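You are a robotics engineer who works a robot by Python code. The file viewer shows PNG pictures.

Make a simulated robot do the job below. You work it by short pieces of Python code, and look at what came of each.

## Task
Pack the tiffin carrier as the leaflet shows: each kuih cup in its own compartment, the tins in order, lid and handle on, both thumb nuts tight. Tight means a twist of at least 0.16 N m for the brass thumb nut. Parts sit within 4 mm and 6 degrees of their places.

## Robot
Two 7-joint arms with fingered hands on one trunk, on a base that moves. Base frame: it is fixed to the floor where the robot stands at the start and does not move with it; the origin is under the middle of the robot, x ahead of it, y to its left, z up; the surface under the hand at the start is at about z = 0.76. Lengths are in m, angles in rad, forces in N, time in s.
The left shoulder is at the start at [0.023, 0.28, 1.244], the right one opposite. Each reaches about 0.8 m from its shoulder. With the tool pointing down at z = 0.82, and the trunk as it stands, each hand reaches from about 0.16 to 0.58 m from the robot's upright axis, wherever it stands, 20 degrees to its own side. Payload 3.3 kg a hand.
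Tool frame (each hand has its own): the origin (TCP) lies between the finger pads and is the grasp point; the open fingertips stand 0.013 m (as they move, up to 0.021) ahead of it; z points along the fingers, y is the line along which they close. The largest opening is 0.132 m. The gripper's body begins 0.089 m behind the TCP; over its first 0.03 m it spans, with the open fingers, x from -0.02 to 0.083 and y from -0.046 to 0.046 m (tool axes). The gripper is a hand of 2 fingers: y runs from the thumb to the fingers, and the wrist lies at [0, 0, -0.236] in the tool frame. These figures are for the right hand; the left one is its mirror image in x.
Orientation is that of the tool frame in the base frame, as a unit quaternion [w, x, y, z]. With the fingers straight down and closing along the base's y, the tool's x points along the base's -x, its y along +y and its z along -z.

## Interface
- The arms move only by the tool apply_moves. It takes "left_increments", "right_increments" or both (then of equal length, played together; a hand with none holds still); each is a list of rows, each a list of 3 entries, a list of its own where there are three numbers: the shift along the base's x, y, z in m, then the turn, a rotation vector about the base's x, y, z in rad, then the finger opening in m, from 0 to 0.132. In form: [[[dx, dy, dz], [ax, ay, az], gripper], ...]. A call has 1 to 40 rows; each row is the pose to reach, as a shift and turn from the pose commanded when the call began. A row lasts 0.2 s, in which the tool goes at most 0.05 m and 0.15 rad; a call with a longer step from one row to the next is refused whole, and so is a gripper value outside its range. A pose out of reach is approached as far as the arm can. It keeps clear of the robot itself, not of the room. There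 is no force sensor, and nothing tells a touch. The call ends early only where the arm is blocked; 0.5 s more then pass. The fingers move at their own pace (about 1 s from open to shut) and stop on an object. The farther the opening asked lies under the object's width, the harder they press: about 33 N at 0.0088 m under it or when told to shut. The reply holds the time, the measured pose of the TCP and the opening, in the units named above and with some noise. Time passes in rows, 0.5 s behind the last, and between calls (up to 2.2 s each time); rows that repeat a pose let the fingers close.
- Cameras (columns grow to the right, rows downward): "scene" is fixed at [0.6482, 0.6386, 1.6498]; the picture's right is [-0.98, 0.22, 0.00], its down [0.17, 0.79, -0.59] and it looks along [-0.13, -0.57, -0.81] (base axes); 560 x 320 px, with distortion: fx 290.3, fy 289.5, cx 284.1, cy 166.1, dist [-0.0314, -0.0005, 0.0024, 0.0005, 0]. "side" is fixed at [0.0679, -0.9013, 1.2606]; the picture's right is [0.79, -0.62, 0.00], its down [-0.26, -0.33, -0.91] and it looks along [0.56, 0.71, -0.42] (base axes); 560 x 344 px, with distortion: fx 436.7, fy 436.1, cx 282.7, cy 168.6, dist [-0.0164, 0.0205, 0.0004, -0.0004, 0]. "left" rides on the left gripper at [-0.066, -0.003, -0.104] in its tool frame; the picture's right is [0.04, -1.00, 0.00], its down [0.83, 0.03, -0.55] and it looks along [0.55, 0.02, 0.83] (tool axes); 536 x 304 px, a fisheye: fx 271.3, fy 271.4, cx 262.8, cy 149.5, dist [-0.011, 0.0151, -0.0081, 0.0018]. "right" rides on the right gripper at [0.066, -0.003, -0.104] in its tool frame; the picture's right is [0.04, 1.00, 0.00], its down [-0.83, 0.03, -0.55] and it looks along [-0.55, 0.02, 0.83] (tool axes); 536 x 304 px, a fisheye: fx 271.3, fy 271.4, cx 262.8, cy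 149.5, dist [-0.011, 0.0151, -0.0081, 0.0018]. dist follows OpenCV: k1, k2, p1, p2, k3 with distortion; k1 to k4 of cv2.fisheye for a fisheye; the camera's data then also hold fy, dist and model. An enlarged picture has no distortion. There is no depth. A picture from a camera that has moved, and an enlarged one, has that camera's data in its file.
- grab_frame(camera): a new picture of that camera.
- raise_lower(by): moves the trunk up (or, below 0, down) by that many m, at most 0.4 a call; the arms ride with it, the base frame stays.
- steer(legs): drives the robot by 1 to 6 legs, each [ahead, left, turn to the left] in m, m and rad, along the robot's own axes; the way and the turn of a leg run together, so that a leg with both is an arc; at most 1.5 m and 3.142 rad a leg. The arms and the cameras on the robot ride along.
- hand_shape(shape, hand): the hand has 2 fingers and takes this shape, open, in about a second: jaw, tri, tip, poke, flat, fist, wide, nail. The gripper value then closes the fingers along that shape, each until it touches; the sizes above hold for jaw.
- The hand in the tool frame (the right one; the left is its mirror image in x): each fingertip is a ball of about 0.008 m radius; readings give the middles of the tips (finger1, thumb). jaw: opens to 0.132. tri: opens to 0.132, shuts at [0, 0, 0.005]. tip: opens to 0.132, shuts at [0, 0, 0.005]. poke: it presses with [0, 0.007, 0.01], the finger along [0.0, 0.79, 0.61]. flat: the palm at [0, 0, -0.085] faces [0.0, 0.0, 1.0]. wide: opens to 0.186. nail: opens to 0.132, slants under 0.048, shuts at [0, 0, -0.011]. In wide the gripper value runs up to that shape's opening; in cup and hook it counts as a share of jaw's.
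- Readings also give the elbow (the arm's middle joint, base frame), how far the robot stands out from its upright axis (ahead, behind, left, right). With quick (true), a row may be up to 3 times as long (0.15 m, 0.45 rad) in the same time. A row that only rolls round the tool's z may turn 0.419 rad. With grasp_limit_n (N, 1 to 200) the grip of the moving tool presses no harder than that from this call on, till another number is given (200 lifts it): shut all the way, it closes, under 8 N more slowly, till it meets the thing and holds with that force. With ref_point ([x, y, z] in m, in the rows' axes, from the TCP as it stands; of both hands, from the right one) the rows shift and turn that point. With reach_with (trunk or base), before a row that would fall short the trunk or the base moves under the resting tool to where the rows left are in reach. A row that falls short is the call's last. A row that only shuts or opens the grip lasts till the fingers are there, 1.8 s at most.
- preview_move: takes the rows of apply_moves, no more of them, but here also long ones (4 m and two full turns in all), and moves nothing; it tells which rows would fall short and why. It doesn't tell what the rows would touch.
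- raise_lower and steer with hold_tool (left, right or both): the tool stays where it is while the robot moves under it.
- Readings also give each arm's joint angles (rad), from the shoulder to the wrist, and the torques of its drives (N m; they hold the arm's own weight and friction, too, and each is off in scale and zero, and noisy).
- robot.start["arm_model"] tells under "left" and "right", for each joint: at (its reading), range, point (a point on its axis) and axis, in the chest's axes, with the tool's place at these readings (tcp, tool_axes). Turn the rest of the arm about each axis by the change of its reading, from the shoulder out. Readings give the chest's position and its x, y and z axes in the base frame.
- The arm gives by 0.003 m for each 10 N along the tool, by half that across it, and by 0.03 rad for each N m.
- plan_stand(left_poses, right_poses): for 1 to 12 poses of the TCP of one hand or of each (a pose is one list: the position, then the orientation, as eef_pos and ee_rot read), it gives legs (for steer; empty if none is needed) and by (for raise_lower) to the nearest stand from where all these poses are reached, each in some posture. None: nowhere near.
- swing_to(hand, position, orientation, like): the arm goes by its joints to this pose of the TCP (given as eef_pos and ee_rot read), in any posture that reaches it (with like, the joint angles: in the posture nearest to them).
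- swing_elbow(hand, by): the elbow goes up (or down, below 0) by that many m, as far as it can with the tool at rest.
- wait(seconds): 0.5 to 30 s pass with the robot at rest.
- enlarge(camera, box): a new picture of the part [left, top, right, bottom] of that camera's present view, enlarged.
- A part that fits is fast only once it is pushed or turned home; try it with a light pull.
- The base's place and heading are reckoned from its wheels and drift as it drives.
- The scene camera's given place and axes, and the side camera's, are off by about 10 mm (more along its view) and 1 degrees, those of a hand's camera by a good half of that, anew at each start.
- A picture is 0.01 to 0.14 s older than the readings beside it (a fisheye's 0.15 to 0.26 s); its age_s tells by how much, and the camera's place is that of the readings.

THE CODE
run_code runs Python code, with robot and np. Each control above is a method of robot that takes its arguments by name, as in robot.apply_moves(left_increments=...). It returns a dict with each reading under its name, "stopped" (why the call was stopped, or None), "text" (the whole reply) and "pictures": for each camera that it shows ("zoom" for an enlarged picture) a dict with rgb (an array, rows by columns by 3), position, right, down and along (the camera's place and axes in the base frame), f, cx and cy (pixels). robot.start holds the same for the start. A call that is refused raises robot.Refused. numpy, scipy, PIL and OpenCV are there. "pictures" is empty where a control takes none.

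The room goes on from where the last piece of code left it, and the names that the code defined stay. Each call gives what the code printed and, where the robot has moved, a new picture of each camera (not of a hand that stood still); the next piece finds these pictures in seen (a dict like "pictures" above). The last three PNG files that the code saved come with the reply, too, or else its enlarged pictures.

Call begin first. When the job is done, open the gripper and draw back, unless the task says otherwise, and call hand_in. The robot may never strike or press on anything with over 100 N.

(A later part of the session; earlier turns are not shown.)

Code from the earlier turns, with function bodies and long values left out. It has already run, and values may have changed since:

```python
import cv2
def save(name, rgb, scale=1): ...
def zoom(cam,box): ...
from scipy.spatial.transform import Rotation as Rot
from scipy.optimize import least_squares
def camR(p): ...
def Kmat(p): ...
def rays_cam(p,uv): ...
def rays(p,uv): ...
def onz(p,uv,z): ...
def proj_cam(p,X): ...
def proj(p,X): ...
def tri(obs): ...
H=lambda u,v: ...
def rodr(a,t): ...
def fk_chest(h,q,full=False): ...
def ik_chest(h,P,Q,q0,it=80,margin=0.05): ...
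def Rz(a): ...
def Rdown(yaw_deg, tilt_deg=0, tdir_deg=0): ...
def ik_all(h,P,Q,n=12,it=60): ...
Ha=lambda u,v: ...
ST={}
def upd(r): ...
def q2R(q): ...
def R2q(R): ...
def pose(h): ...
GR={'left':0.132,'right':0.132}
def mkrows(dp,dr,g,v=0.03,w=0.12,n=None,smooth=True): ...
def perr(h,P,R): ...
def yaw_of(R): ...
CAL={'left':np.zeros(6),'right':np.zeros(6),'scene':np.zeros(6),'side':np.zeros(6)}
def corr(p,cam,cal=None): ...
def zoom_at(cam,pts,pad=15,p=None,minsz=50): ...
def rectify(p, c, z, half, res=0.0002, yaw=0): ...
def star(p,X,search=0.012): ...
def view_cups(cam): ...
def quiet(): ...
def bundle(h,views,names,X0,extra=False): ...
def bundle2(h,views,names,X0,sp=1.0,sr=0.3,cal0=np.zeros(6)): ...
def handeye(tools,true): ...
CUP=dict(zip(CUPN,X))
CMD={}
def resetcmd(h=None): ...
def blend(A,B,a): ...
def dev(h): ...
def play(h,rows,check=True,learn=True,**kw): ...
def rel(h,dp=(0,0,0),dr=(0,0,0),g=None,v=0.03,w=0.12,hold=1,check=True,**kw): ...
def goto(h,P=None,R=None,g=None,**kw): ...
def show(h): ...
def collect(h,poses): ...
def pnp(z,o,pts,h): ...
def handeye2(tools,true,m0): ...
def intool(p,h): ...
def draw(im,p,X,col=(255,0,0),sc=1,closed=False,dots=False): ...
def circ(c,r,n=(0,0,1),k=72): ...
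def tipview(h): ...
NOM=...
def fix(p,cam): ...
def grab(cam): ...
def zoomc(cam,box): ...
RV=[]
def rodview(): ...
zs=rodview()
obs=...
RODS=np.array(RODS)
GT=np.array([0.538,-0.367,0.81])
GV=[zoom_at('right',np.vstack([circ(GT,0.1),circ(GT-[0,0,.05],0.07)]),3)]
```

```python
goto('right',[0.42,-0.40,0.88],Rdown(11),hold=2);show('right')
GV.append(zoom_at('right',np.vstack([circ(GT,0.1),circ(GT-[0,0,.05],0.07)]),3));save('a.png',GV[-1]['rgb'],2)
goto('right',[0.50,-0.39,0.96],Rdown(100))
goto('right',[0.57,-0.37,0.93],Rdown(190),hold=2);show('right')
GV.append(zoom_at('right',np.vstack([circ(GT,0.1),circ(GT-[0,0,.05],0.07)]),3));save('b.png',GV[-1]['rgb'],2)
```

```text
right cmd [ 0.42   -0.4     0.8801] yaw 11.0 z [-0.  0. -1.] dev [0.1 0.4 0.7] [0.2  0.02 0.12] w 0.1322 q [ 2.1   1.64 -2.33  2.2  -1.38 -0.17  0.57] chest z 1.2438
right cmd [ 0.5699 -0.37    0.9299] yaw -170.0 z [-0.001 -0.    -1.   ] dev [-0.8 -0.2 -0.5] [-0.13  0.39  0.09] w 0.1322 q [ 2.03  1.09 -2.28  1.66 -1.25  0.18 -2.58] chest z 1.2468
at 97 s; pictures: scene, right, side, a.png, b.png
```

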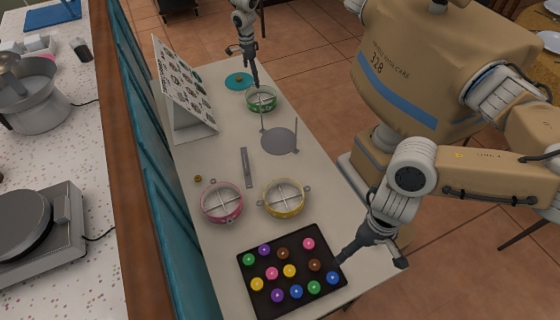

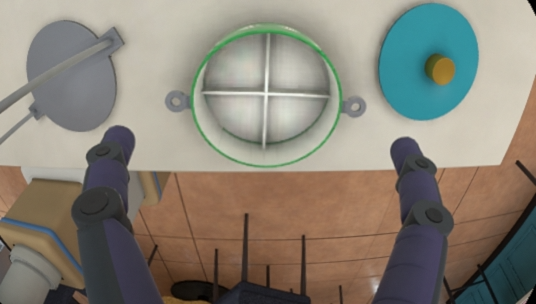

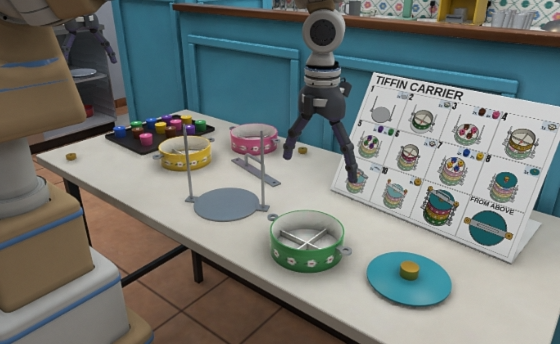

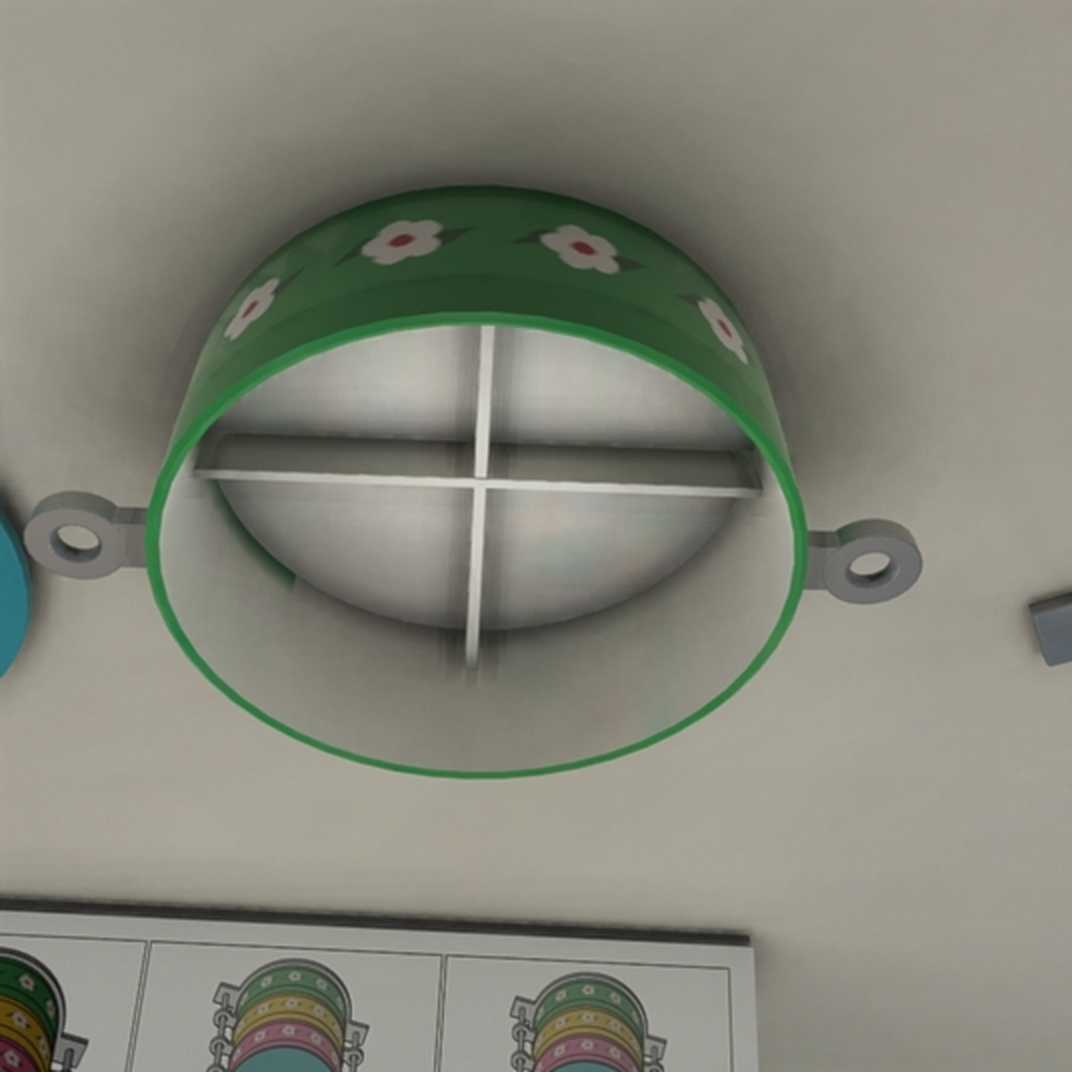

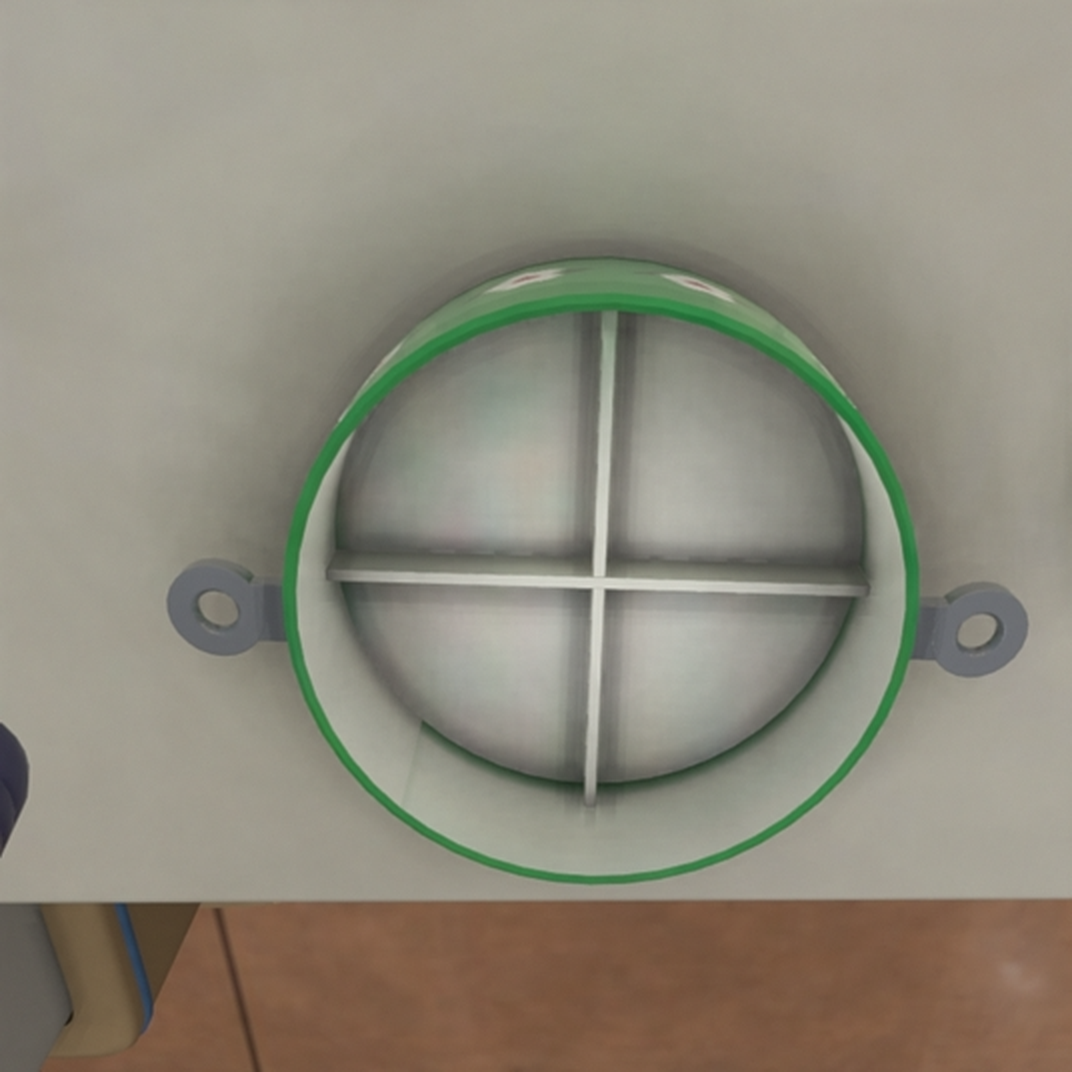

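```python
pts={'cross':[(487,570),(480,483),(599,583)],'earR':[(90,587),(76,543),(978,632)],'earL':[(868,624),(869,568),(216,610)],
 'divR':[(208,557),(195,472),(868,591)],'divL':[(764,582),(762,493),(329,575)]}
G={}
for k,v in pts.items():
    G[k],e=tri([(GV[i],H(*v[i])) for i in range(3)]);print(k,G[k],np.round(np.array(e)*1000,2))
d=G['earR']-G['earL'];print(np.linalg.norm(d),np.degrees(np.arctan2(d[1],d[0])),(G['earR']+G['earL'])/2)
from scipy.ndimage import map_coordinates,gaussian_filter
def chan(p,kind):
    key='_'+kind
    if key not in p:
        f=p['rgb'].astype(np.float32)
        if kind=='sat': g=255*(f.max(2)-f.min(2))/(f.max(2)+10)
        elif kind=='gray': g=f.mean(2)
        elif kind=='warm': g=255*(f[...,0]-f[...,2])/(f.max(2)+10)
        p[key]=gaussian_filter(g,0.6)
    return p[key]
def edges(p,X,N,kind,sign,rng_=0.003,thr=12,step=0.00005):
    # X model points, N unit directions (3D) along which the channel rises (sign=+1) or falls; returns found pixels and mask
    g=chan(p,kind);s=np.arange(-rng_,rng_+1e-9,step)
    P=X[:,None]+s[None,:,None]*N[:,None]
    uv=proj(p,P.reshape(-1,3)).reshape(len(X),len(s),2)
    ok=(uv[...,0].min(1)>1)&(uv[...,1].min(1)>1)&(uv[...,0].max(1)<g.shape[1]-2)&(uv[...,1].max(1)<g.shape[0]-2)
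    v=map_coordinates(g,[uv[...,1],uv[...,0]],order=1,mode='nearest')
    pp=np.linalg.norm(uv[:,1]-uv[:,0],axis=1)
    out=np.zeros((len(X),2))
    from scipy.ndimage import gaussian_filter1d
    for i in range(len(X)):
        sg=min(0.8/max(pp[i],1e-3),15)
        dv=gaussian_filter1d(v[i],sg,order=1,mode='nearest')/max(pp[i],1e-3)*(sign if sign else 1)
        if not sign: dv=np.abs(dv)
        j=int(dv.argmax());out[i]=uv[i,j]
        if dv[j]<thr/3 or j<2 or j>len(s)-3: ok[i]=False
    return out,ok
def fitcircle(p,c,r,kind,sign,rng_=0.004,k=90):
    c=np.array(c,float)
    for rg in (rng_,0.0012):
        X=circ(c,r,k=k)[:-1];N=(X-c)/r
        uv,ok=edges(p,X,N,kind,sign,rg);W=onz(p,uv[ok],c[2])
        s=least_squares(lambda x:(np.hypot(W[:,0]-x[0],W[:,1]-x[1])-x[2])*1000,[c[0],c[1],r],loss='cauchy',f_scale=0.15,x_scale=1e-3)
        c[:2]=s.x[:2];r=s.x[2]
    return c,r,np.median(np.abs(s.fun)),int((np.abs(s.fun)<0.3).sum())
c0=(G['earR']+G['earL'])/2
for zz in (0.806,0.810,0.814):
    for p in GV: print(zz,fitcircle(p,[c0[0],c0[1],zz],0.068,'sat',+1,0.006))
quiet()
```

```text
cross [ 0.5373 -0.3797  0.7797] [0.54 0.44 0.27]
earR [ 0.554  -0.4643  0.8024] [0.27 0.28 0.09]
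earL [ 0.5208 -0.2953  0.8023] [0.44 0.47 0.31]
divR [ 0.55   -0.4443  0.7795] [0.64 0.52 0.34]
divL [ 0.5245 -0.3151  0.7797] [0.47 0.43 0.53]
0.17222827895157772 -78.90556687502459 [ 0.5374 -0.3798  0.8024]
0.806 (array([ 0.5397, -0.3795,  0.806 ]), np.float64(0.06757500864687574), np.float64(0.049834367848028416), 90)
0.806 (array([ 0.5409, -0.3788,  0.806 ]), np.float64(0.06777359001278478), np.float64(0.07352812056030805), 86)
0.806 (array([ 0.5352, -0.3803,  0.806 ]), np.float64(0.06767011016201778), np.float64(0.07505533494159972), 90)
0.81 (array([ 0.538 , -0.3797,  0.81  ]), np.float64(0.06651636538484249), np.float64(0.048311035551300285), 90)
0.81 (array([ 0.5366, -0.3797,  0.81  ]), np.float64(0.06623482453161426), np.float64(0.07677304781836952), 87)
0.81 (array([ 0.537 , -0.3799,  0.81  ]), np.float64(0.06646822661568302), np.float64(0.06089149176800174), 90)
0.814 (array([ 0.5364, -0.3799,  0.814 ]), np.float64(0.06545341828090051), np.float64(0.04873331219477223), 90)
0.814 (array([ 0.5324, -0.3806,  0.814 ]), np.float64(0.06470366550198027), np.float64(0.07352740015960368), 87)
0.814 (array([ 0.5388, -0.3794,  0.814 ]), np.float64(0.06526557766473394), np.float64(0.09378514007599148), 90)
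at 97 s; pictures: q.png
```

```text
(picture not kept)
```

```python
c0=np.array([0.5373,-0.3798,0.8097])
for p in GV: print('outer',fitcircle(p,c0,0.069,'sat',-1,0.0015))
def z_on_cyl(p,uv,c,r,far=False):
    d=rays(p,uv)[0];o=p['position']-np.r_[c[:2],0]
    A=d[:2]@d[:2];B=2*o[:2]@d[:2];C=o[:2]@o[:2]-r*r
    t=(-B+(1 if far else -1)*np.sqrt(B*B-4*A*C))/(2*A);return p['position']+t*d
print('bottom outside',z_on_cyl(GV[1],H(487,185),c0,0.069))
print('floor',z_on_cyl(GV[1],H(500,631),c0,0.0665,True),z_on_cyl(GV[0],H(510,786),c0,0.0665,True))
print('table edge',onz(GV[2],[H(300,902),H(900,900)],0.76))
out=[]
for k in('earL','earR'):
    z=zoom_at('right',[G[k]],22,minsz=30)
    im,toW=rectify(z,G[k],G[k][2],0.014,0.00005);im=im.copy()
    for rr in (0.005,0.0055,0.011): cv2.circle(im,(280,280),int(rr/0.00005),(255,0,0),1)
    out.append(im)
save('a.png',np.hstack(out))
```

```text
outer (array([ 0.5379, -0.3797,  0.8097]), np.float64(0.06912866693766148), np.float64(0.050326048317284044), 88)
outer (array([ 0.5366, -0.3797,  0.8097]), np.float64(0.06897218321732698), np.float64(0.1216902569740122), 84)
outer (array([ 0.5371, -0.3799,  0.8097]), np.float64(0.06914473884077066), np.float64(0.0525047301809245), 87)
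bottom outside [ 0.4698 -0.3941  0.7616]
floor [ 0.6006 -0.3595  0.7663] [ 0.6007 -0.3598  0.7683]
table edge [[ 0.4039 -0.3142  0.76  ]
 [ 0.4472 -0.4995  0.76  ]]
at 97 s; pictures: a.png
```

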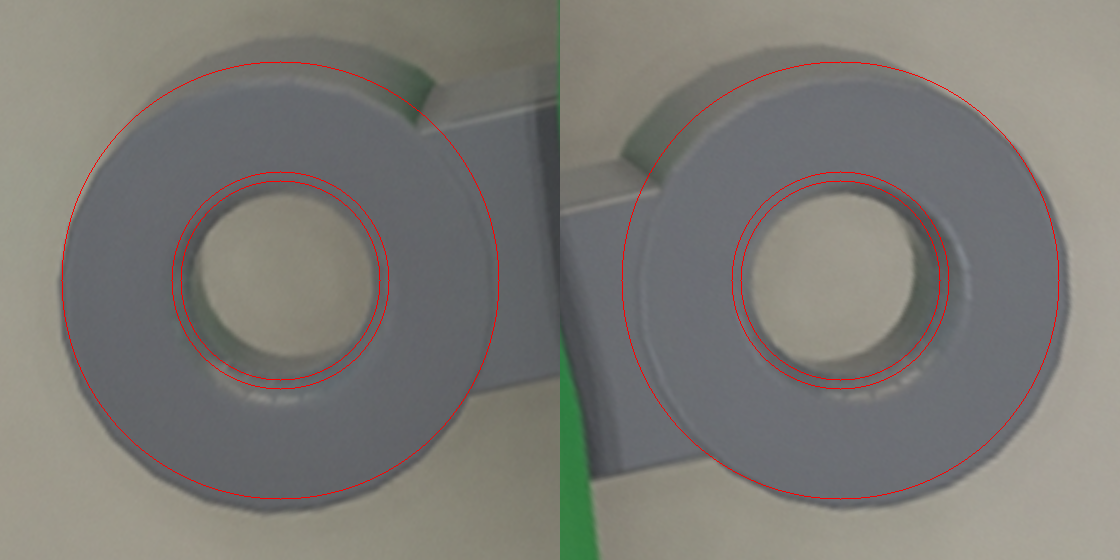

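```python
goto('right',[0.52,-0.38,0.93],Rdown(120));goto('right',[0.50,-0.38,0.90],Rdown(50));show('right')
def shape(h,s):
    r=upd(robot.hand_shape(shape=s,hand=h));GR[h]=0.186 if s=='wide' else 0.132;return r
def grip(h,g,**kw):
    return play(h,[[[0,0,0],[0,0,0],float(g)]]*2,check=False,learn=False,**kw)
ims=[]
def handpic(h='right',cam='side'):
    p=CMD[h][0];z=zoom_at(cam,[p+[0,0,0.125],p-[0,0,0.025]],3)
    print(ST[h+'_shape'],ST[h+'_gripper_width'],ST[h+'_fingertips']);return z
HP={}
for s,g in (('jaw',0.039),('jaw',0.028),('tip',0.039),('nail',0.028),('wide',0.138),('wide',0.165)):
    if ST['right_shape']!=s: shape('right',s)
    grip('right',g);HP[s,g]=handpic();ims.append(HP[s,g]['rgb'])
save('a.png',np.vstack([np.hstack(ims[i:i+2]) for i in (0,2,4)]))
show('right')
```

```text
right cmd [ 0.4999 -0.3801  0.9   ] yaw 50.0 z [-0. -0. -1.] dev [-0.4 -0.4  0.1] [-0.13  0.05 -0.31] w 0.1322 q [ 1.91  1.34 -2.12  1.95 -1.32 -0.02 -0.07] chest z 1.2439
jaw 0.031 [[0.0002, 0.0143, 0.0023], [-0.0003, -0.0205, 0.003]]
jaw 0.0281 [[-0.0005, 0.0213, 0.005], [0.0007, -0.0219, 0.0041]]
tip 0.0385 [[0.0005, 0.0276, 0.0059], [0.0, -0.0277, 0.0051]]
nail 0.0292 [[0.0002, 0.0222, -0.0099], [0.0003, -0.0234, -0.0112]]
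wide 0.1353 [[-0.0005, 0.076, 0.0044], [-0.0002, -0.0781, 0.0023]]
wide 0.1622 [[-0.0005, 0.0907, -0.005], [-0.0007, -0.0907, -0.0059]]
right cmd [ 0.4999 -0.3801  0.9   ] yaw 50.0 z [-0. -0. -1.] dev [-0.3 -0.3  0.2] [-0.08  0.2  -0.05] w 0.1622 q [ 1.91  1.34 -2.12  1.95 -1.32 -0.02 -0.07] chest z 1.2439
at 116 s; pictures: scene, right, side, a.png
```

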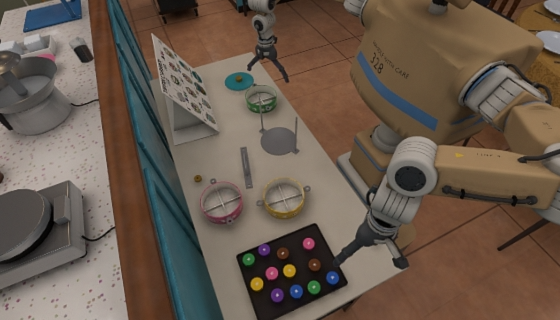

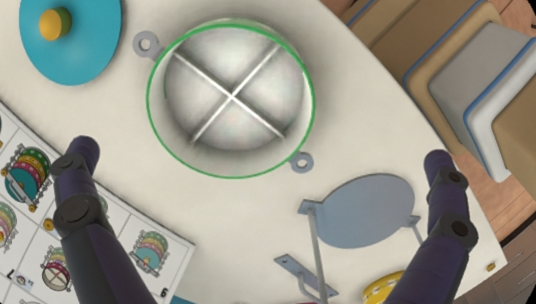

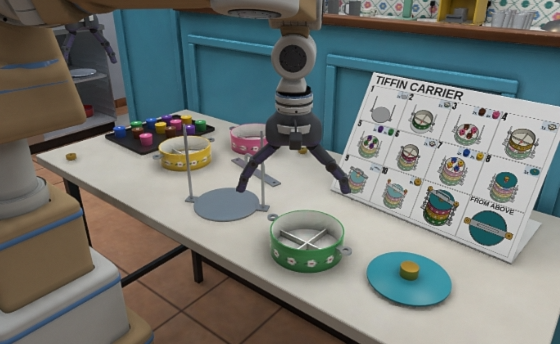

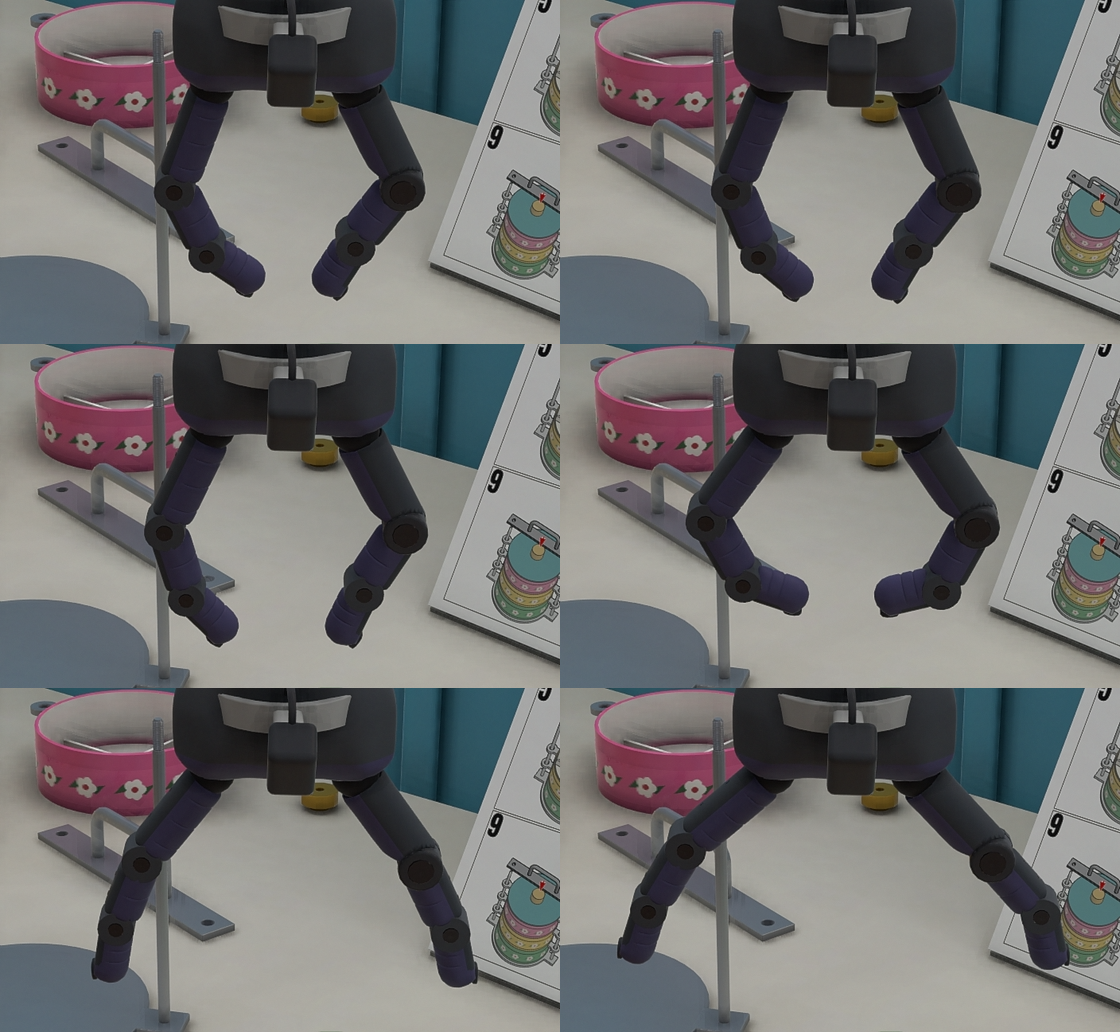

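```python
def crops(cam,pts,half=7,sc=None,names=None,p=None,n=230):
    # enlarged crops round predicted points; returns pictures with local crop data
    p=p or grab(cam);out=[]
    for X in pts:
        z=zoom_at(cam,[X],25,p,minsz=55);u=proj(z,X)[0]
        x0=int(round(u[0]))-n//4;y0=int(round(u[1]))-n//4
        q=dict(z);q['cx']=(z['cx']-x0+.5)*2-.5;q['cy']=(z['cy']-y0+.5)*2-.5;q['f']=z['f']*2
        M=np.array([[2,0,-2*x0+.5],[0,2,-2*y0+.5]],float)
        q['rgb']=cv2.warpAffine(z['rgb'],M,(n,n),flags=cv2.INTER_CUBIC);out.append(q)
    return out
def sheet(ps,cols=4,marks=None):
    ims=[]
    for i,q in enumerate(ps):
        im=q['rgb'].copy()
        if marks is not None: draw(im,q,marks[i],dots=True)
        ims.append(im)
    while len(ims)%cols: ims.append(np.zeros_like(ims[0]))
    return np.vstack([np.hstack(ims[i:i+cols]) for i in range(0,len(ims),cols)])
KP=[RODS[0],RODS[1],RODS[2],RODS[3],G['earL'],G['earR'],G['cross'],CUP['pink1']+[0.0008,-0.0043,0.0007]]
sd_=crops('side',KP,n=250);sc_=crops('scene',KP,n=250)
save('a.png',sheet(sd_+sc_,4,KP+KP))
```

```text
at 116 s; pictures: a.png
```

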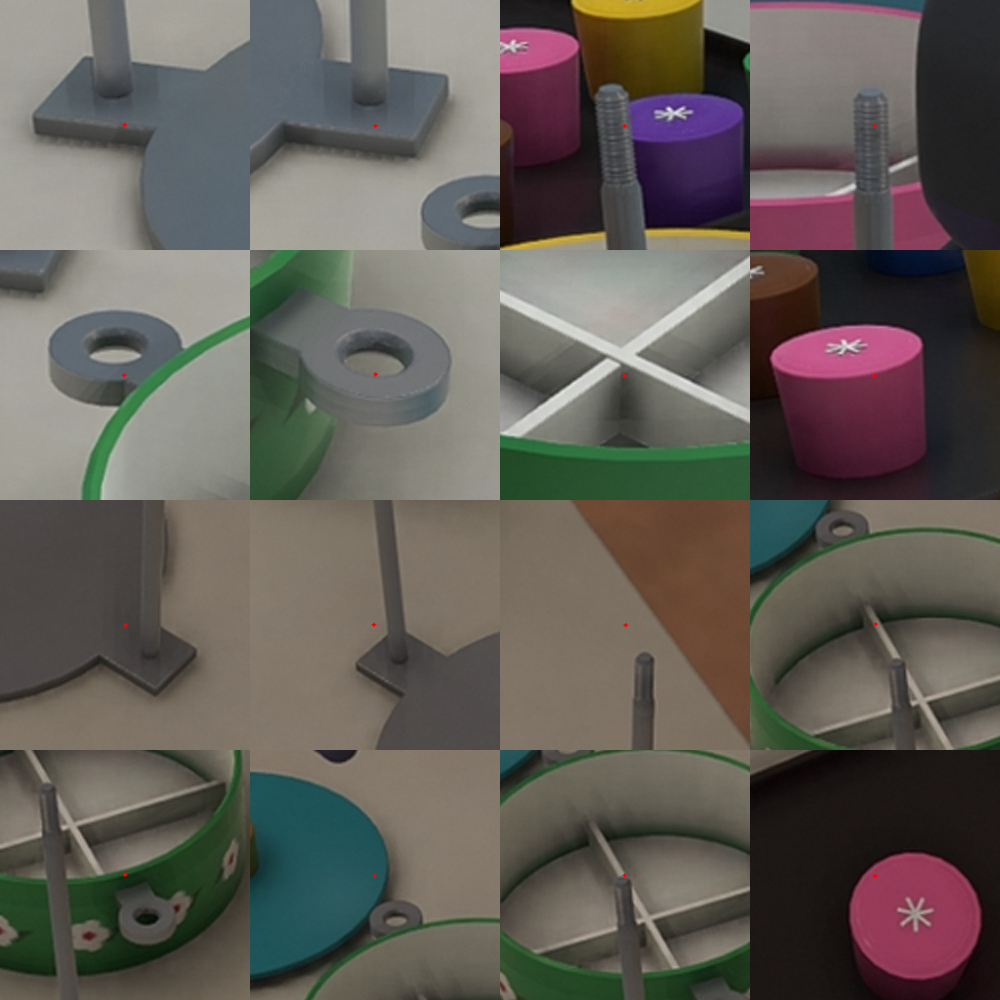

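```python
def loc(uvs,n=250): return [(u%n,v%n) for u,v in uvs]
os_=loc([(114,90),(369,97),(611,88),(870,92),(116,343),(376,352),(628,357),(846,347)])
oc_=loc([(149,652),(398,658),(644,655),(897,661),(146,914),(395,917),(643,922),(915,914)])
def calfixed(cam,ps,ob,X):
    def res(x):
        return np.concatenate([(proj(corr(p,cam,x),Xi)[0]-o)/p['f']*np.linalg.norm(Xi-p['position'])*1000 for p,o,Xi in zip(ps,ob,X)]+[x[:3]*1000/30])
    s=least_squares(res,CAL[cam],x_scale=1e-3);print(cam,s.x[:3]*1000,np.degrees(s.x[3:]),s.fun.round(1));CAL[cam]=s.x
calfixed('side',sd_,os_,KP);calfixed('scene',sc_,oc_,KP)
def planeview(p,O,ax,ay,xr,yr,res=0.00025,grid=0.01):
    xs=np.arange(xr[0],xr[1],res);ys=np.arange(yr[0],yr[1],res)
    X=np.array(O)+xs[None,:,None]*np.array(ax)+ys[:,None,None]*np.array(ay)
    uv=proj(p,X.reshape(-1,3)).astype(np.float32).reshape(len(ys),len(xs),2)
    im=cv2.remap(p['rgb'],uv[...,0],uv[...,1],cv2.INTER_CUBIC)
    im=(255*(im/255.)**0.6).astype(np.uint8)
    if grid:
        for k in range(int(np.ceil(xr[0]/grid)),int(xr[1]/grid)+1):
            i=int(round((k*grid-xr[0])/res));im[::3,min(i,im.shape[1]-1)]=(255,0,0) if k%5==0 else (255,255,0)
        for k in range(int(np.ceil(yr[0]/grid)),int(yr[1]/grid)+1):
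            i=int(round((k*grid-yr[0])/res));im[min(i,im.shape[0]-1),::3]=(255,0,0) if k%5==0 else (255,255,0)
    return im
P,R=CMD['right']
v=lambda k,w:planeview(corr(HP[k],'side'),P,R[:,1],R[:,2],(-w,w),(-0.07,0.02),0.0002)
save('a.png',np.vstack([v(('tip',0.039),0.1),v(('wide',0.138),0.1)]))
```

```text
side [-6.8262  2.6949  5.1537] [-0.1502  0.4644 -0.1338] [-1.1  1.2 -0.5  0.3  0.2  0.3  0.1 -0.   0.7  0.7  0.7 -0.6 -0.7 -1.2  0.6 -0.8 -0.2  0.1  0.2]
scene [1.5601 7.2186 4.071 ] [ 0.971  -0.5718  0.618 ] [ 1.   2.  -0.3  1.8  0.8 -0.3 -0.9 -0.1 -0.1 -0.4 -0.8  0.8  0.8 -2.4 -0.5 -1.2  0.1  0.2  0.1]
at 116 s; pictures: a.png
```

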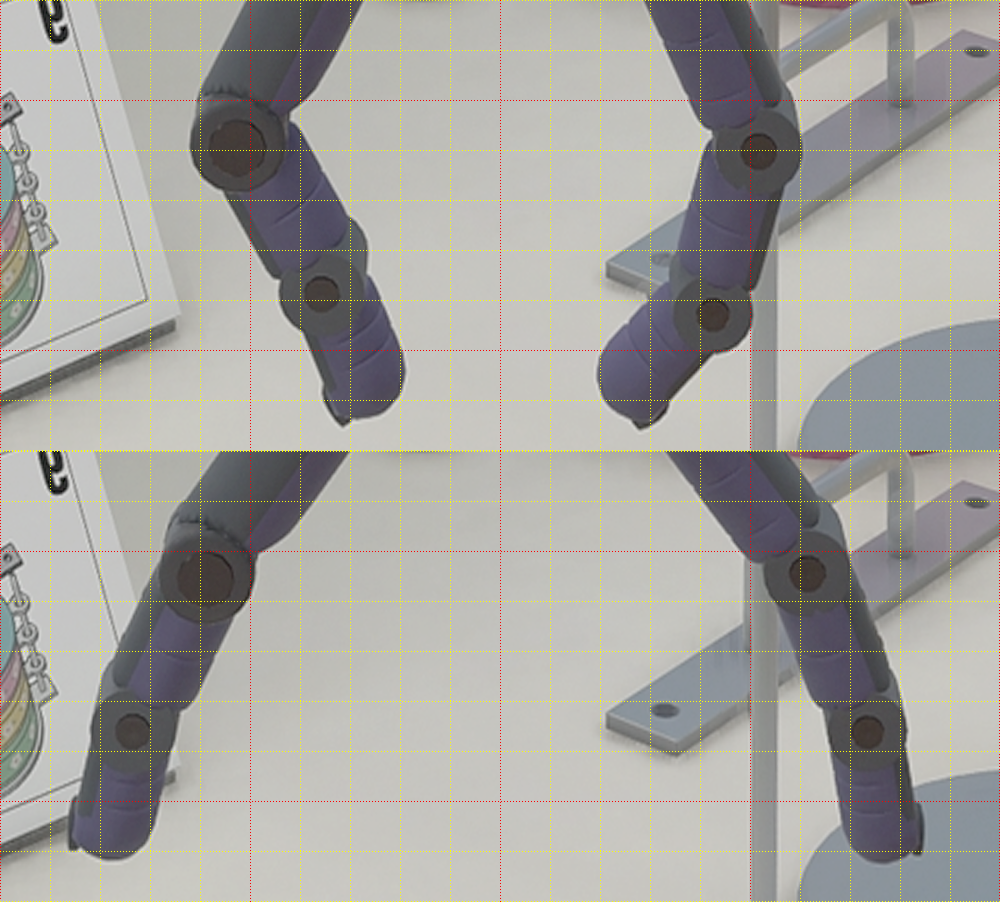

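```python
RIN,ROUT,EAR,TH=0.0665,0.069,0.0865,0.0485
DZ_DIV,DZ_EAR=-0.030,-0.0073
# tin frame: origin at rim centre, x along the ears
def tinmodel(hw=0.0012):
    X=circ([0,0,0],RIN,k=120)[:-1];M=[(X,X/RIN,'sat',+1)]
    s=np.r_[np.linspace(-0.058,-0.006,14),np.linspace(0.006,0.058,14)]
    for a in (np.array([1.,0,0]),np.array([0,1.,0])):
        n=np.cross([0,0,1],a)
        for sg in(1,-1): M.append((s[:,None]*a+sg*hw*n+[0,0,DZ_DIV],np.tile(sg*n,(len(s),1)),'gray',-1))
    return M
TINM=tinmodel()
def fitmodel(ps,M,T,dof6=False,rngs=(0.004,0.002,0.0008),verbose=True,fixz=False,thr=12):
    if isinstance(ps,dict): ps=[ps]
    P,R=np.array(T[0],float),np.array(T[1])
    for rg in rngs:
        data=[]
        for p in ps:
            for X,N,kind,sg in M:
                Xw=X@R.T+P;Nw=N@R.T
                uv,ok=edges(p,Xw,Nw,kind,sg,rg,thr)
                if not ok.any(): continue
                Tn=np.cross([0,0,1],N)@R.T if abs(N[0,2])<0.5 else None
                u0=proj(p,Xw);t2=proj(p,Xw+Tn*0.0005)-u0;t2/=np.linalg.norm(t2,axis=1,keepdims=True)
                n2=np.c_[-t2[:,1],t2[:,0]];sc=np.linalg.norm(Xw-p['position'],axis=1)/p['f']*1000
                data.append((p,X[ok],uv[ok],n2[ok]*sc[ok,None]))
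        def mk(x):
            w=np.array([x[4],x[5],x[3]]) if dof6 else np.array([0,0,x[3]])
            return P+x[:3]*([1,1,0] if fixz else [1,1,1]),Rot.from_rotvec(w).as_matrix()@R
        def res(x):
            Pp,Rr=mk(x);return np.concatenate([((proj(p,X@Rr.T+Pp)-uv)*n).sum(1) for p,X,uv,n in data])
        s=least_squares(res,np.zeros(6 if dof6 else 4),loss='soft_l1',f_scale=0.2,x_scale=1e-3)
        s=least_squares(res,s.x,loss='cauchy',f_scale=0.12,x_scale=1e-3)
        P,R=mk(s.x)
    inl=int((np.abs(s.fun)<0.3).sum())
    if verbose: print('fit',P,'ang %.2f'%ang_of(R),'tilt',np.degrees(R[:2,2]).round(2),'inl %d/%d med %.2f'%(inl,len(s.fun),np.median(np.abs(s.fun))))
    return P,R,inl
def ang_of(R): return np.degrees(np.arctan2(R[1,0],R[0,0]))
def drawtin(im,p,T,sc=1):
    P,R=T[:2];w=lambda X:np.asarray(X)@R.T+P
    draw(im,p,w(circ([0,0,0],RIN)),sc=sc)
    for s in(1,-1):
        draw(im,p,w(circ([s*EAR,0,DZ_EAR],0.0048)),sc=sc);draw(im,p,w(circ([s*EAR,0,DZ_EAR],0.011)),sc=sc)
    draw(im,p,w([[-RIN,0,DZ_DIV],[RIN,0,DZ_DIV]]),sc=sc);draw(im,p,w([[0,-RIN,DZ_DIV],[0,RIN,DZ_DIV]]),sc=sc)
def up(p,s=2): return cv2.resize(p['rgb'],None,fx=s,fy=s,interpolation=cv2.INTER_CUBIC)
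TG=(c0,Rz(np.radians(-78.9)))
for p in GV: fitmodel(p,TINM,TG);fitmodel(p,TINM,TG,True)
goto('right',[0.5373,-0.3798,0.90],Rdown(-26.9),g=0.165);show('right')
p=zoom_at('right',circ(c0,0.1),3);T=fitmodel(p,TINM,TG);fitmodel(p,TINM,TG,True)
im=up(p,1.5);drawtin(im,p,T,1.5);save('a.png',im)
```

```text
fit [ 0.538  -0.3797  0.8101] ang -78.96 tilt [0. 0.] inl 217/232 med 0.06
fit [ 0.538  -0.3796  0.8102] ang -79.13 tilt [0.17 0.29] inl 227/232 med 0.06
fit [ 0.5373 -0.3796  0.8093] ang -78.91 tilt [0. 0.] inl 213/224 med 0.08
fit [ 0.5372 -0.3795  0.8095] ang -79.09 tilt [0.05 0.2 ] inl 216/224 med 0.06
fit [ 0.5371 -0.3799  0.81  ] ang -78.92 tilt [0. 0.] inl 202/232 med 0.10
fit [ 0.537  -0.3799  0.8103] ang -78.95 tilt [-0.43 -0.17] inl 220/232 med 0.06
right cmd [ 0.5373 -0.3799  0.9001] yaw -26.9 z [ 0. -0. -1.] dev [-0.3 -0.9  0.4] [-0.12 -0.07 -0.15] w 0.1623 q [ 1.84  1.24 -2.08  1.77 -1.29  0.02  1.2 ] chest z 1.2466
fit [ 0.5369 -0.3806  0.8093] ang -79.08 tilt [0. 0.] inl 212/232 med 0.06
fit [ 0.5369 -0.3806  0.8094] ang -79.11 tilt [0.1  0.13] inl 216/232 med 0.07
at 119 s; pictures: scene, right, side, a.png
```

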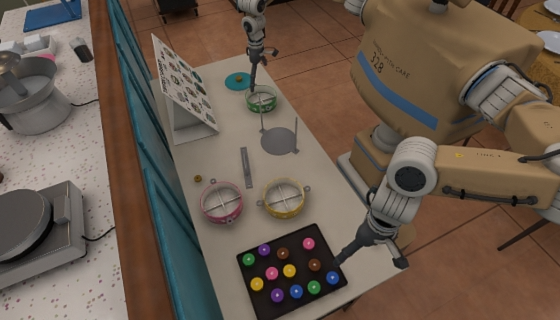

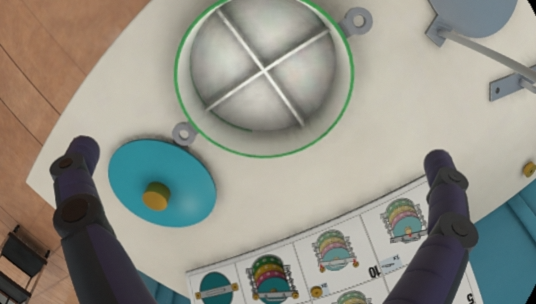

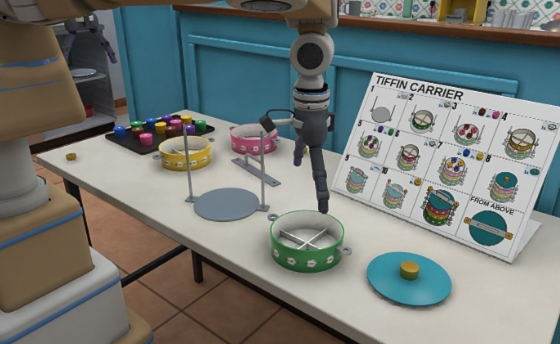

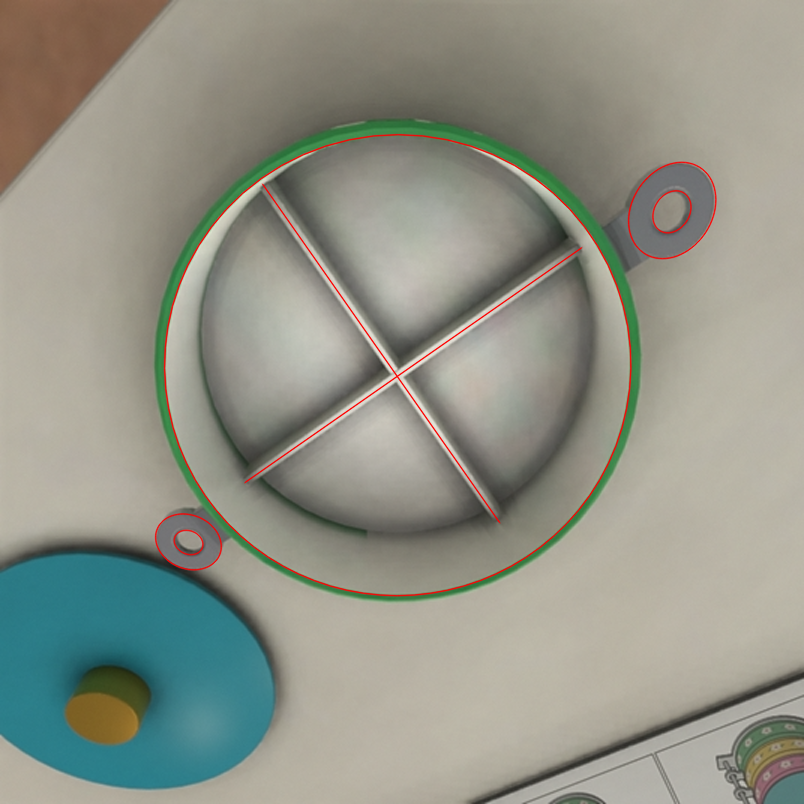

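```python
def pv(h,wps):
    p0,R0=CMD[h];rows=[[list(np.array(P)-p0),list(Rot.from_matrix(R@R0.T).as_rotvec()),GR[h]] for P,R in wps]
    return robot.preview_move(**{h+'_increments':rows})['text'].split('\n')[0]
print(pv('right',[([0.537,-0.38,0.80],Rdown(-26.9)),([0.537,-0.38,1.005],Rdown(-26.9)),([0.51,-0.133,1.005],Rdown(0.3)),([0.51,-0.133,0.80],Rdown(0.3))]))
goto('right',[0.537,-0.3803,0.83],v=0.02);goto('right',[0.537,-0.3803,0.802],v=0.01);show('right')
def tinlook(h,T,dof6=True,pad=3):
    p=zoom_at(h,circ(T[0],0.098),pad);T2=fitmodel(p,TINM,T,dof6);return p,T2
p,T=tinlook('right',T)
grip('right',0.145,grasp_limit_n=20);grip('right',0.125);grip('right',0.125);show('right');print(ST['right_fingertips'])
p,T=tinlook('right',T)
im=up(p,1.5);drawtin(im,p,T,1.5);save('a.png',im)
save('b.png',zoom_at('side',[c0+[0,0,.06],c0-[0,0,.05]],40)['rgb'])
```

```text
every row is in reach
right cmd [ 0.537  -0.3802  0.8019] yaw -26.9 z [ 0.    -0.001 -1.   ] dev [-0.2  0.5 -0.4] [-0.07  0.03  0.16] w 0.1623 q [ 1.53  1.13 -2.12  1.6  -0.97 -0.04  1.14] chest z 1.2466
fit [ 0.5373 -0.3797  0.8088] ang -79.03 tilt [0.2  0.03] inl 228/232 med 0.06
right cmd [ 0.537  -0.3802  0.8019] yaw -26.9 z [ 0.    -0.001 -1.   ] dev [-0.5  0.8 -0.1] [-0.18  0.06  0.16] w 0.1299 q [ 1.53  1.13 -2.12  1.6  -0.97 -0.04  1.14] chest z 1.2466
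[[0.0006, 0.0756, 0.0034], [0.0004, -0.0754, 0.0035]]
fit [ 0.5373 -0.3796  0.808 ] ang -79.23 tilt [ 0.3  -0.07] inl 220/228 med 0.06
at 125 s; pictures: scene, right, side, a.png, b.png
```

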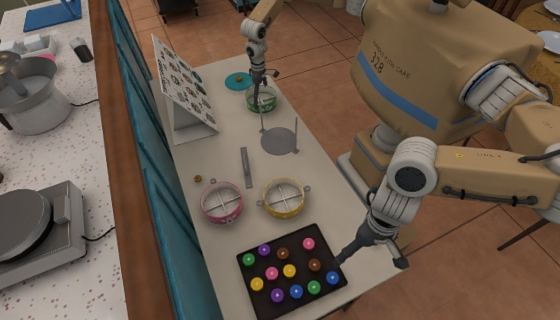

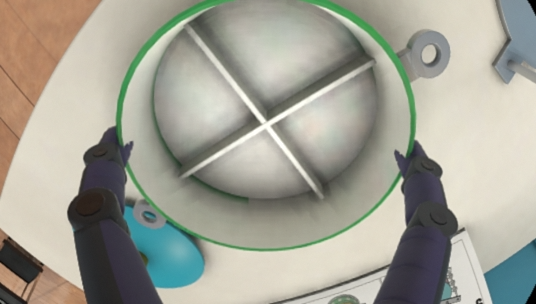

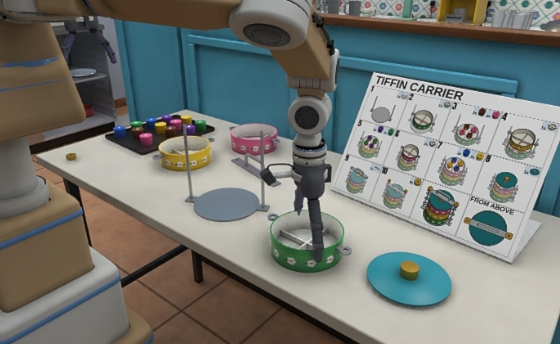

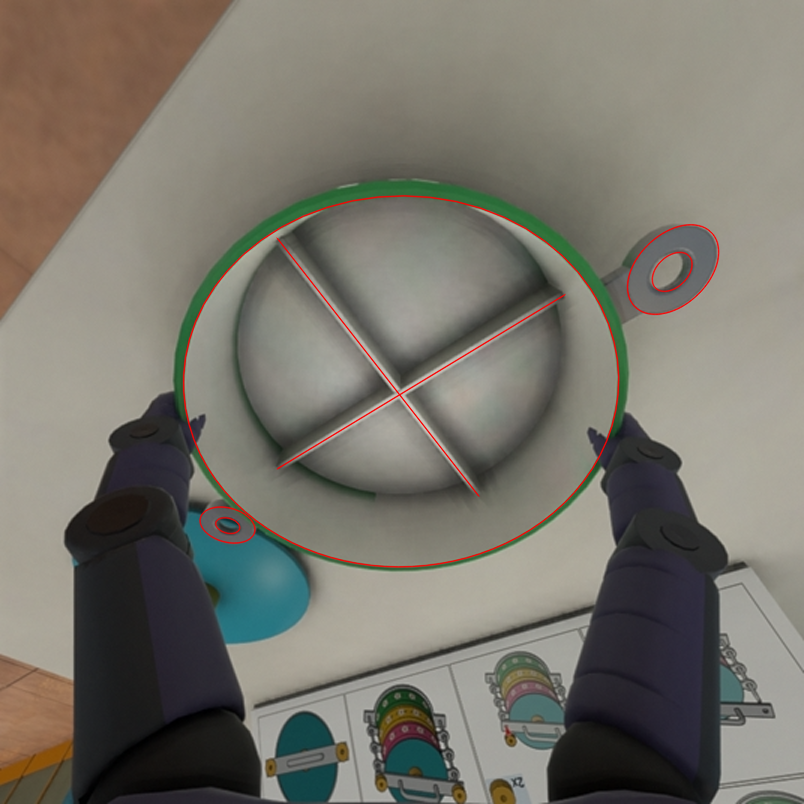

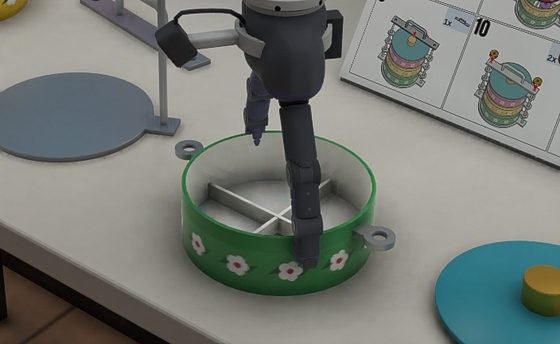

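```python
def inhand(p,T): 
    Pt,Rt=p['T'];return Rt.T@(T[0]-Pt),Rt.T@T[1]
def fromhand(h,I):
    Pt,Rt=CMD[h];return Pt+Rt@I[0],Rt@I[1]
def prI(I): print('in hand',(I[0]*1000).round(2),'ang %.2f'%ang_of(I[1]),'tilt',np.degrees(I[1][:2,2]).round(2))
I=inhand(p,T);prI(I)
rel('right',[0,0,0.02],v=0.006,hold=2)
p,T=tinlook('right',fromhand('right',I));I=inhand(p,T);prI(I);show('right')
upd(robot.wait(seconds=2))
p,T=tinlook('right',fromhand('right',I));I=inhand(p,T);prI(I);show('right')
quiet()
```

```text
in hand [-0.17  0.7  -6.09] ang -127.58 tilt [-0.34 -0.05]
fit [ 0.5374 -0.3797  0.8276] ang -79.30 tilt [ 0.1  -0.12] inl 221/228 med 0.06
in hand [-0.16  0.98 -5.67] ang -127.53 tilt [-0.22 -0.1 ]
right cmd [ 0.537  -0.3802  0.8219] yaw -26.9 z [ 0.    -0.001 -1.   ] dev [ 0.2  0.1 -0. ] [-0.1  -0.08  0.16] w 0.1336 q [ 1.58  1.17 -2.1   1.64 -1.04 -0.04  1.14] chest z 1.2466
fit [ 0.5375 -0.3799  0.8277] ang -79.31 tilt [ 0.16 -0.16] inl 219/228 med 0.06
in hand [-0.18  0.99 -5.63] ang -127.52 tilt [-0.26 -0.11]
right cmd [ 0.537  -0.3802  0.8219] yaw -26.9 z [ 0.    -0.001 -1.   ] dev [ 0.4 -1.   0.3] [-0.1  -0.08  0.16] w 0.1336 q [ 1.58  1.17 -2.1   1.64 -1.04 -0.04  1.14] chest z 1.2466
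at 128 s; pictures: scene, right, side, q.png
```

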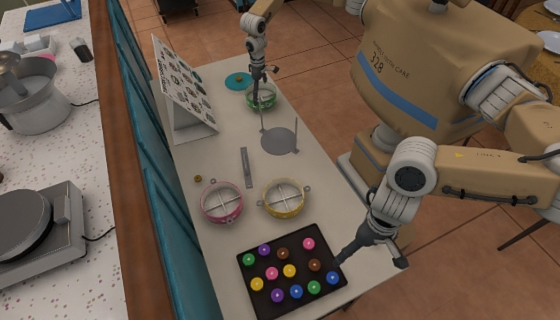

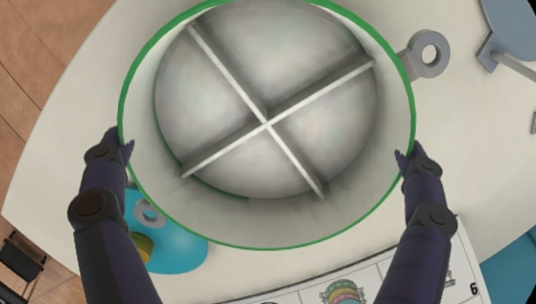

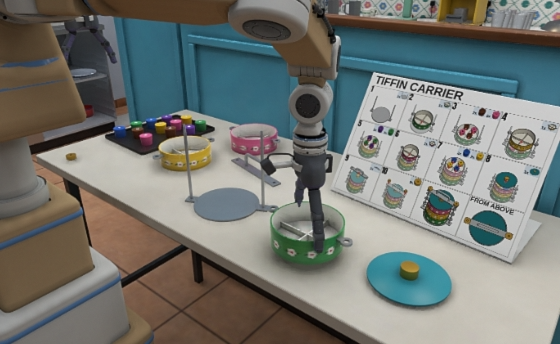

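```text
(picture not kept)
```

```python
def toolfor(I,P,R): 
    Rt=R@I[1].T;return np.asarray(P)-Rt@I[0],Rt
CAR=np.array([0.5098,-0.1328]);CANG=-51.7;ZT=0.9477
RC=Rz(np.radians(CANG))
goto('right',[0.537,-0.3802,1.012],v=0.02)
goto('right',*toolfor(I,[*CAR,1.018],RC),v=0.02,w=0.06,hold=2)
p,T=tinlook('right',fromhand('right',I));I=inhand(p,T);prI(I)
goto('right',*toolfor(I,[*CAR,0.967],RC),v=0.01,hold=2);show('right')
p,T=tinlook('right',fromhand('right',I));I=inhand(p,T);prI(I)
def tips(): return [np.r_[CAR+s*EAR*RC[:2,0],ZT] for s in(-1,1)]
def earsheet(h,T,n=330,cams=('side','scene')):
    ps=[];ims=[]
    for cam in (h,)+tuple(cams):
        qs=crops(cam,tips(),n=n) if cam!=h else [rescale(zoom_at(h,[X],32),n) for X in tips()]
        for q,X in zip(qs,tips()):
            im=q['rgb'].copy();draw(im,q,circ(X,0.002),(0,255,0))
            for s in(1,-1): draw(im,q,circ(T[0]+T[1]@[s*EAR,0,DZ_EAR],0.0048))
            ims.append(im);ps.append(q)
    return ps,np.vstack([np.hstack(ims[0::2]),np.hstack(ims[1::2])])
def rescale(z,n):
    s=n/z['rgb'].shape[1];q={k:v for k,v in z.items() if not k.startswith('_')};q['rgb']=cv2.resize(z['rgb'],None,fx=s,fy=s,interpolation=cv2.INTER_AREA)
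    q['f']=z['f']*s;q['cx']=(z['cx']+.5)*s-.5;q['cy']=(z['cy']+.5)*s-.5;return q
ps,im=earsheet('right',T,n=380);save('a.png',im)
```

```text
fit [ 0.5103 -0.133   1.0173] ang -51.98 tilt [-0.09  0.01] inl 223/228 med 0.05
in hand [-0.34  0.9  -4.9 ] ang -127.35 tilt [-0.14 -0.14]
right cmd [ 0.5096 -0.1338  0.9621] yaw 1.0 z [ 0.002 -0.003 -1.   ] dev [ 0.8 -0.8  0.3] [-0.18  0.02  0.07] w 0.1336 q [ 2.02  0.52 -2.12  2.04 -1.13  0.19  1.65] chest z 1.2507
fit [ 0.5101 -0.1337  0.9669] ang -51.70 tilt [-0.01  0.18] inl 225/228 med 0.06
in hand [-0.35  0.95 -4.79] ang -127.30 tilt [-0.11 -0.09]
at 136 s; pictures: scene, right, side, a.png
```

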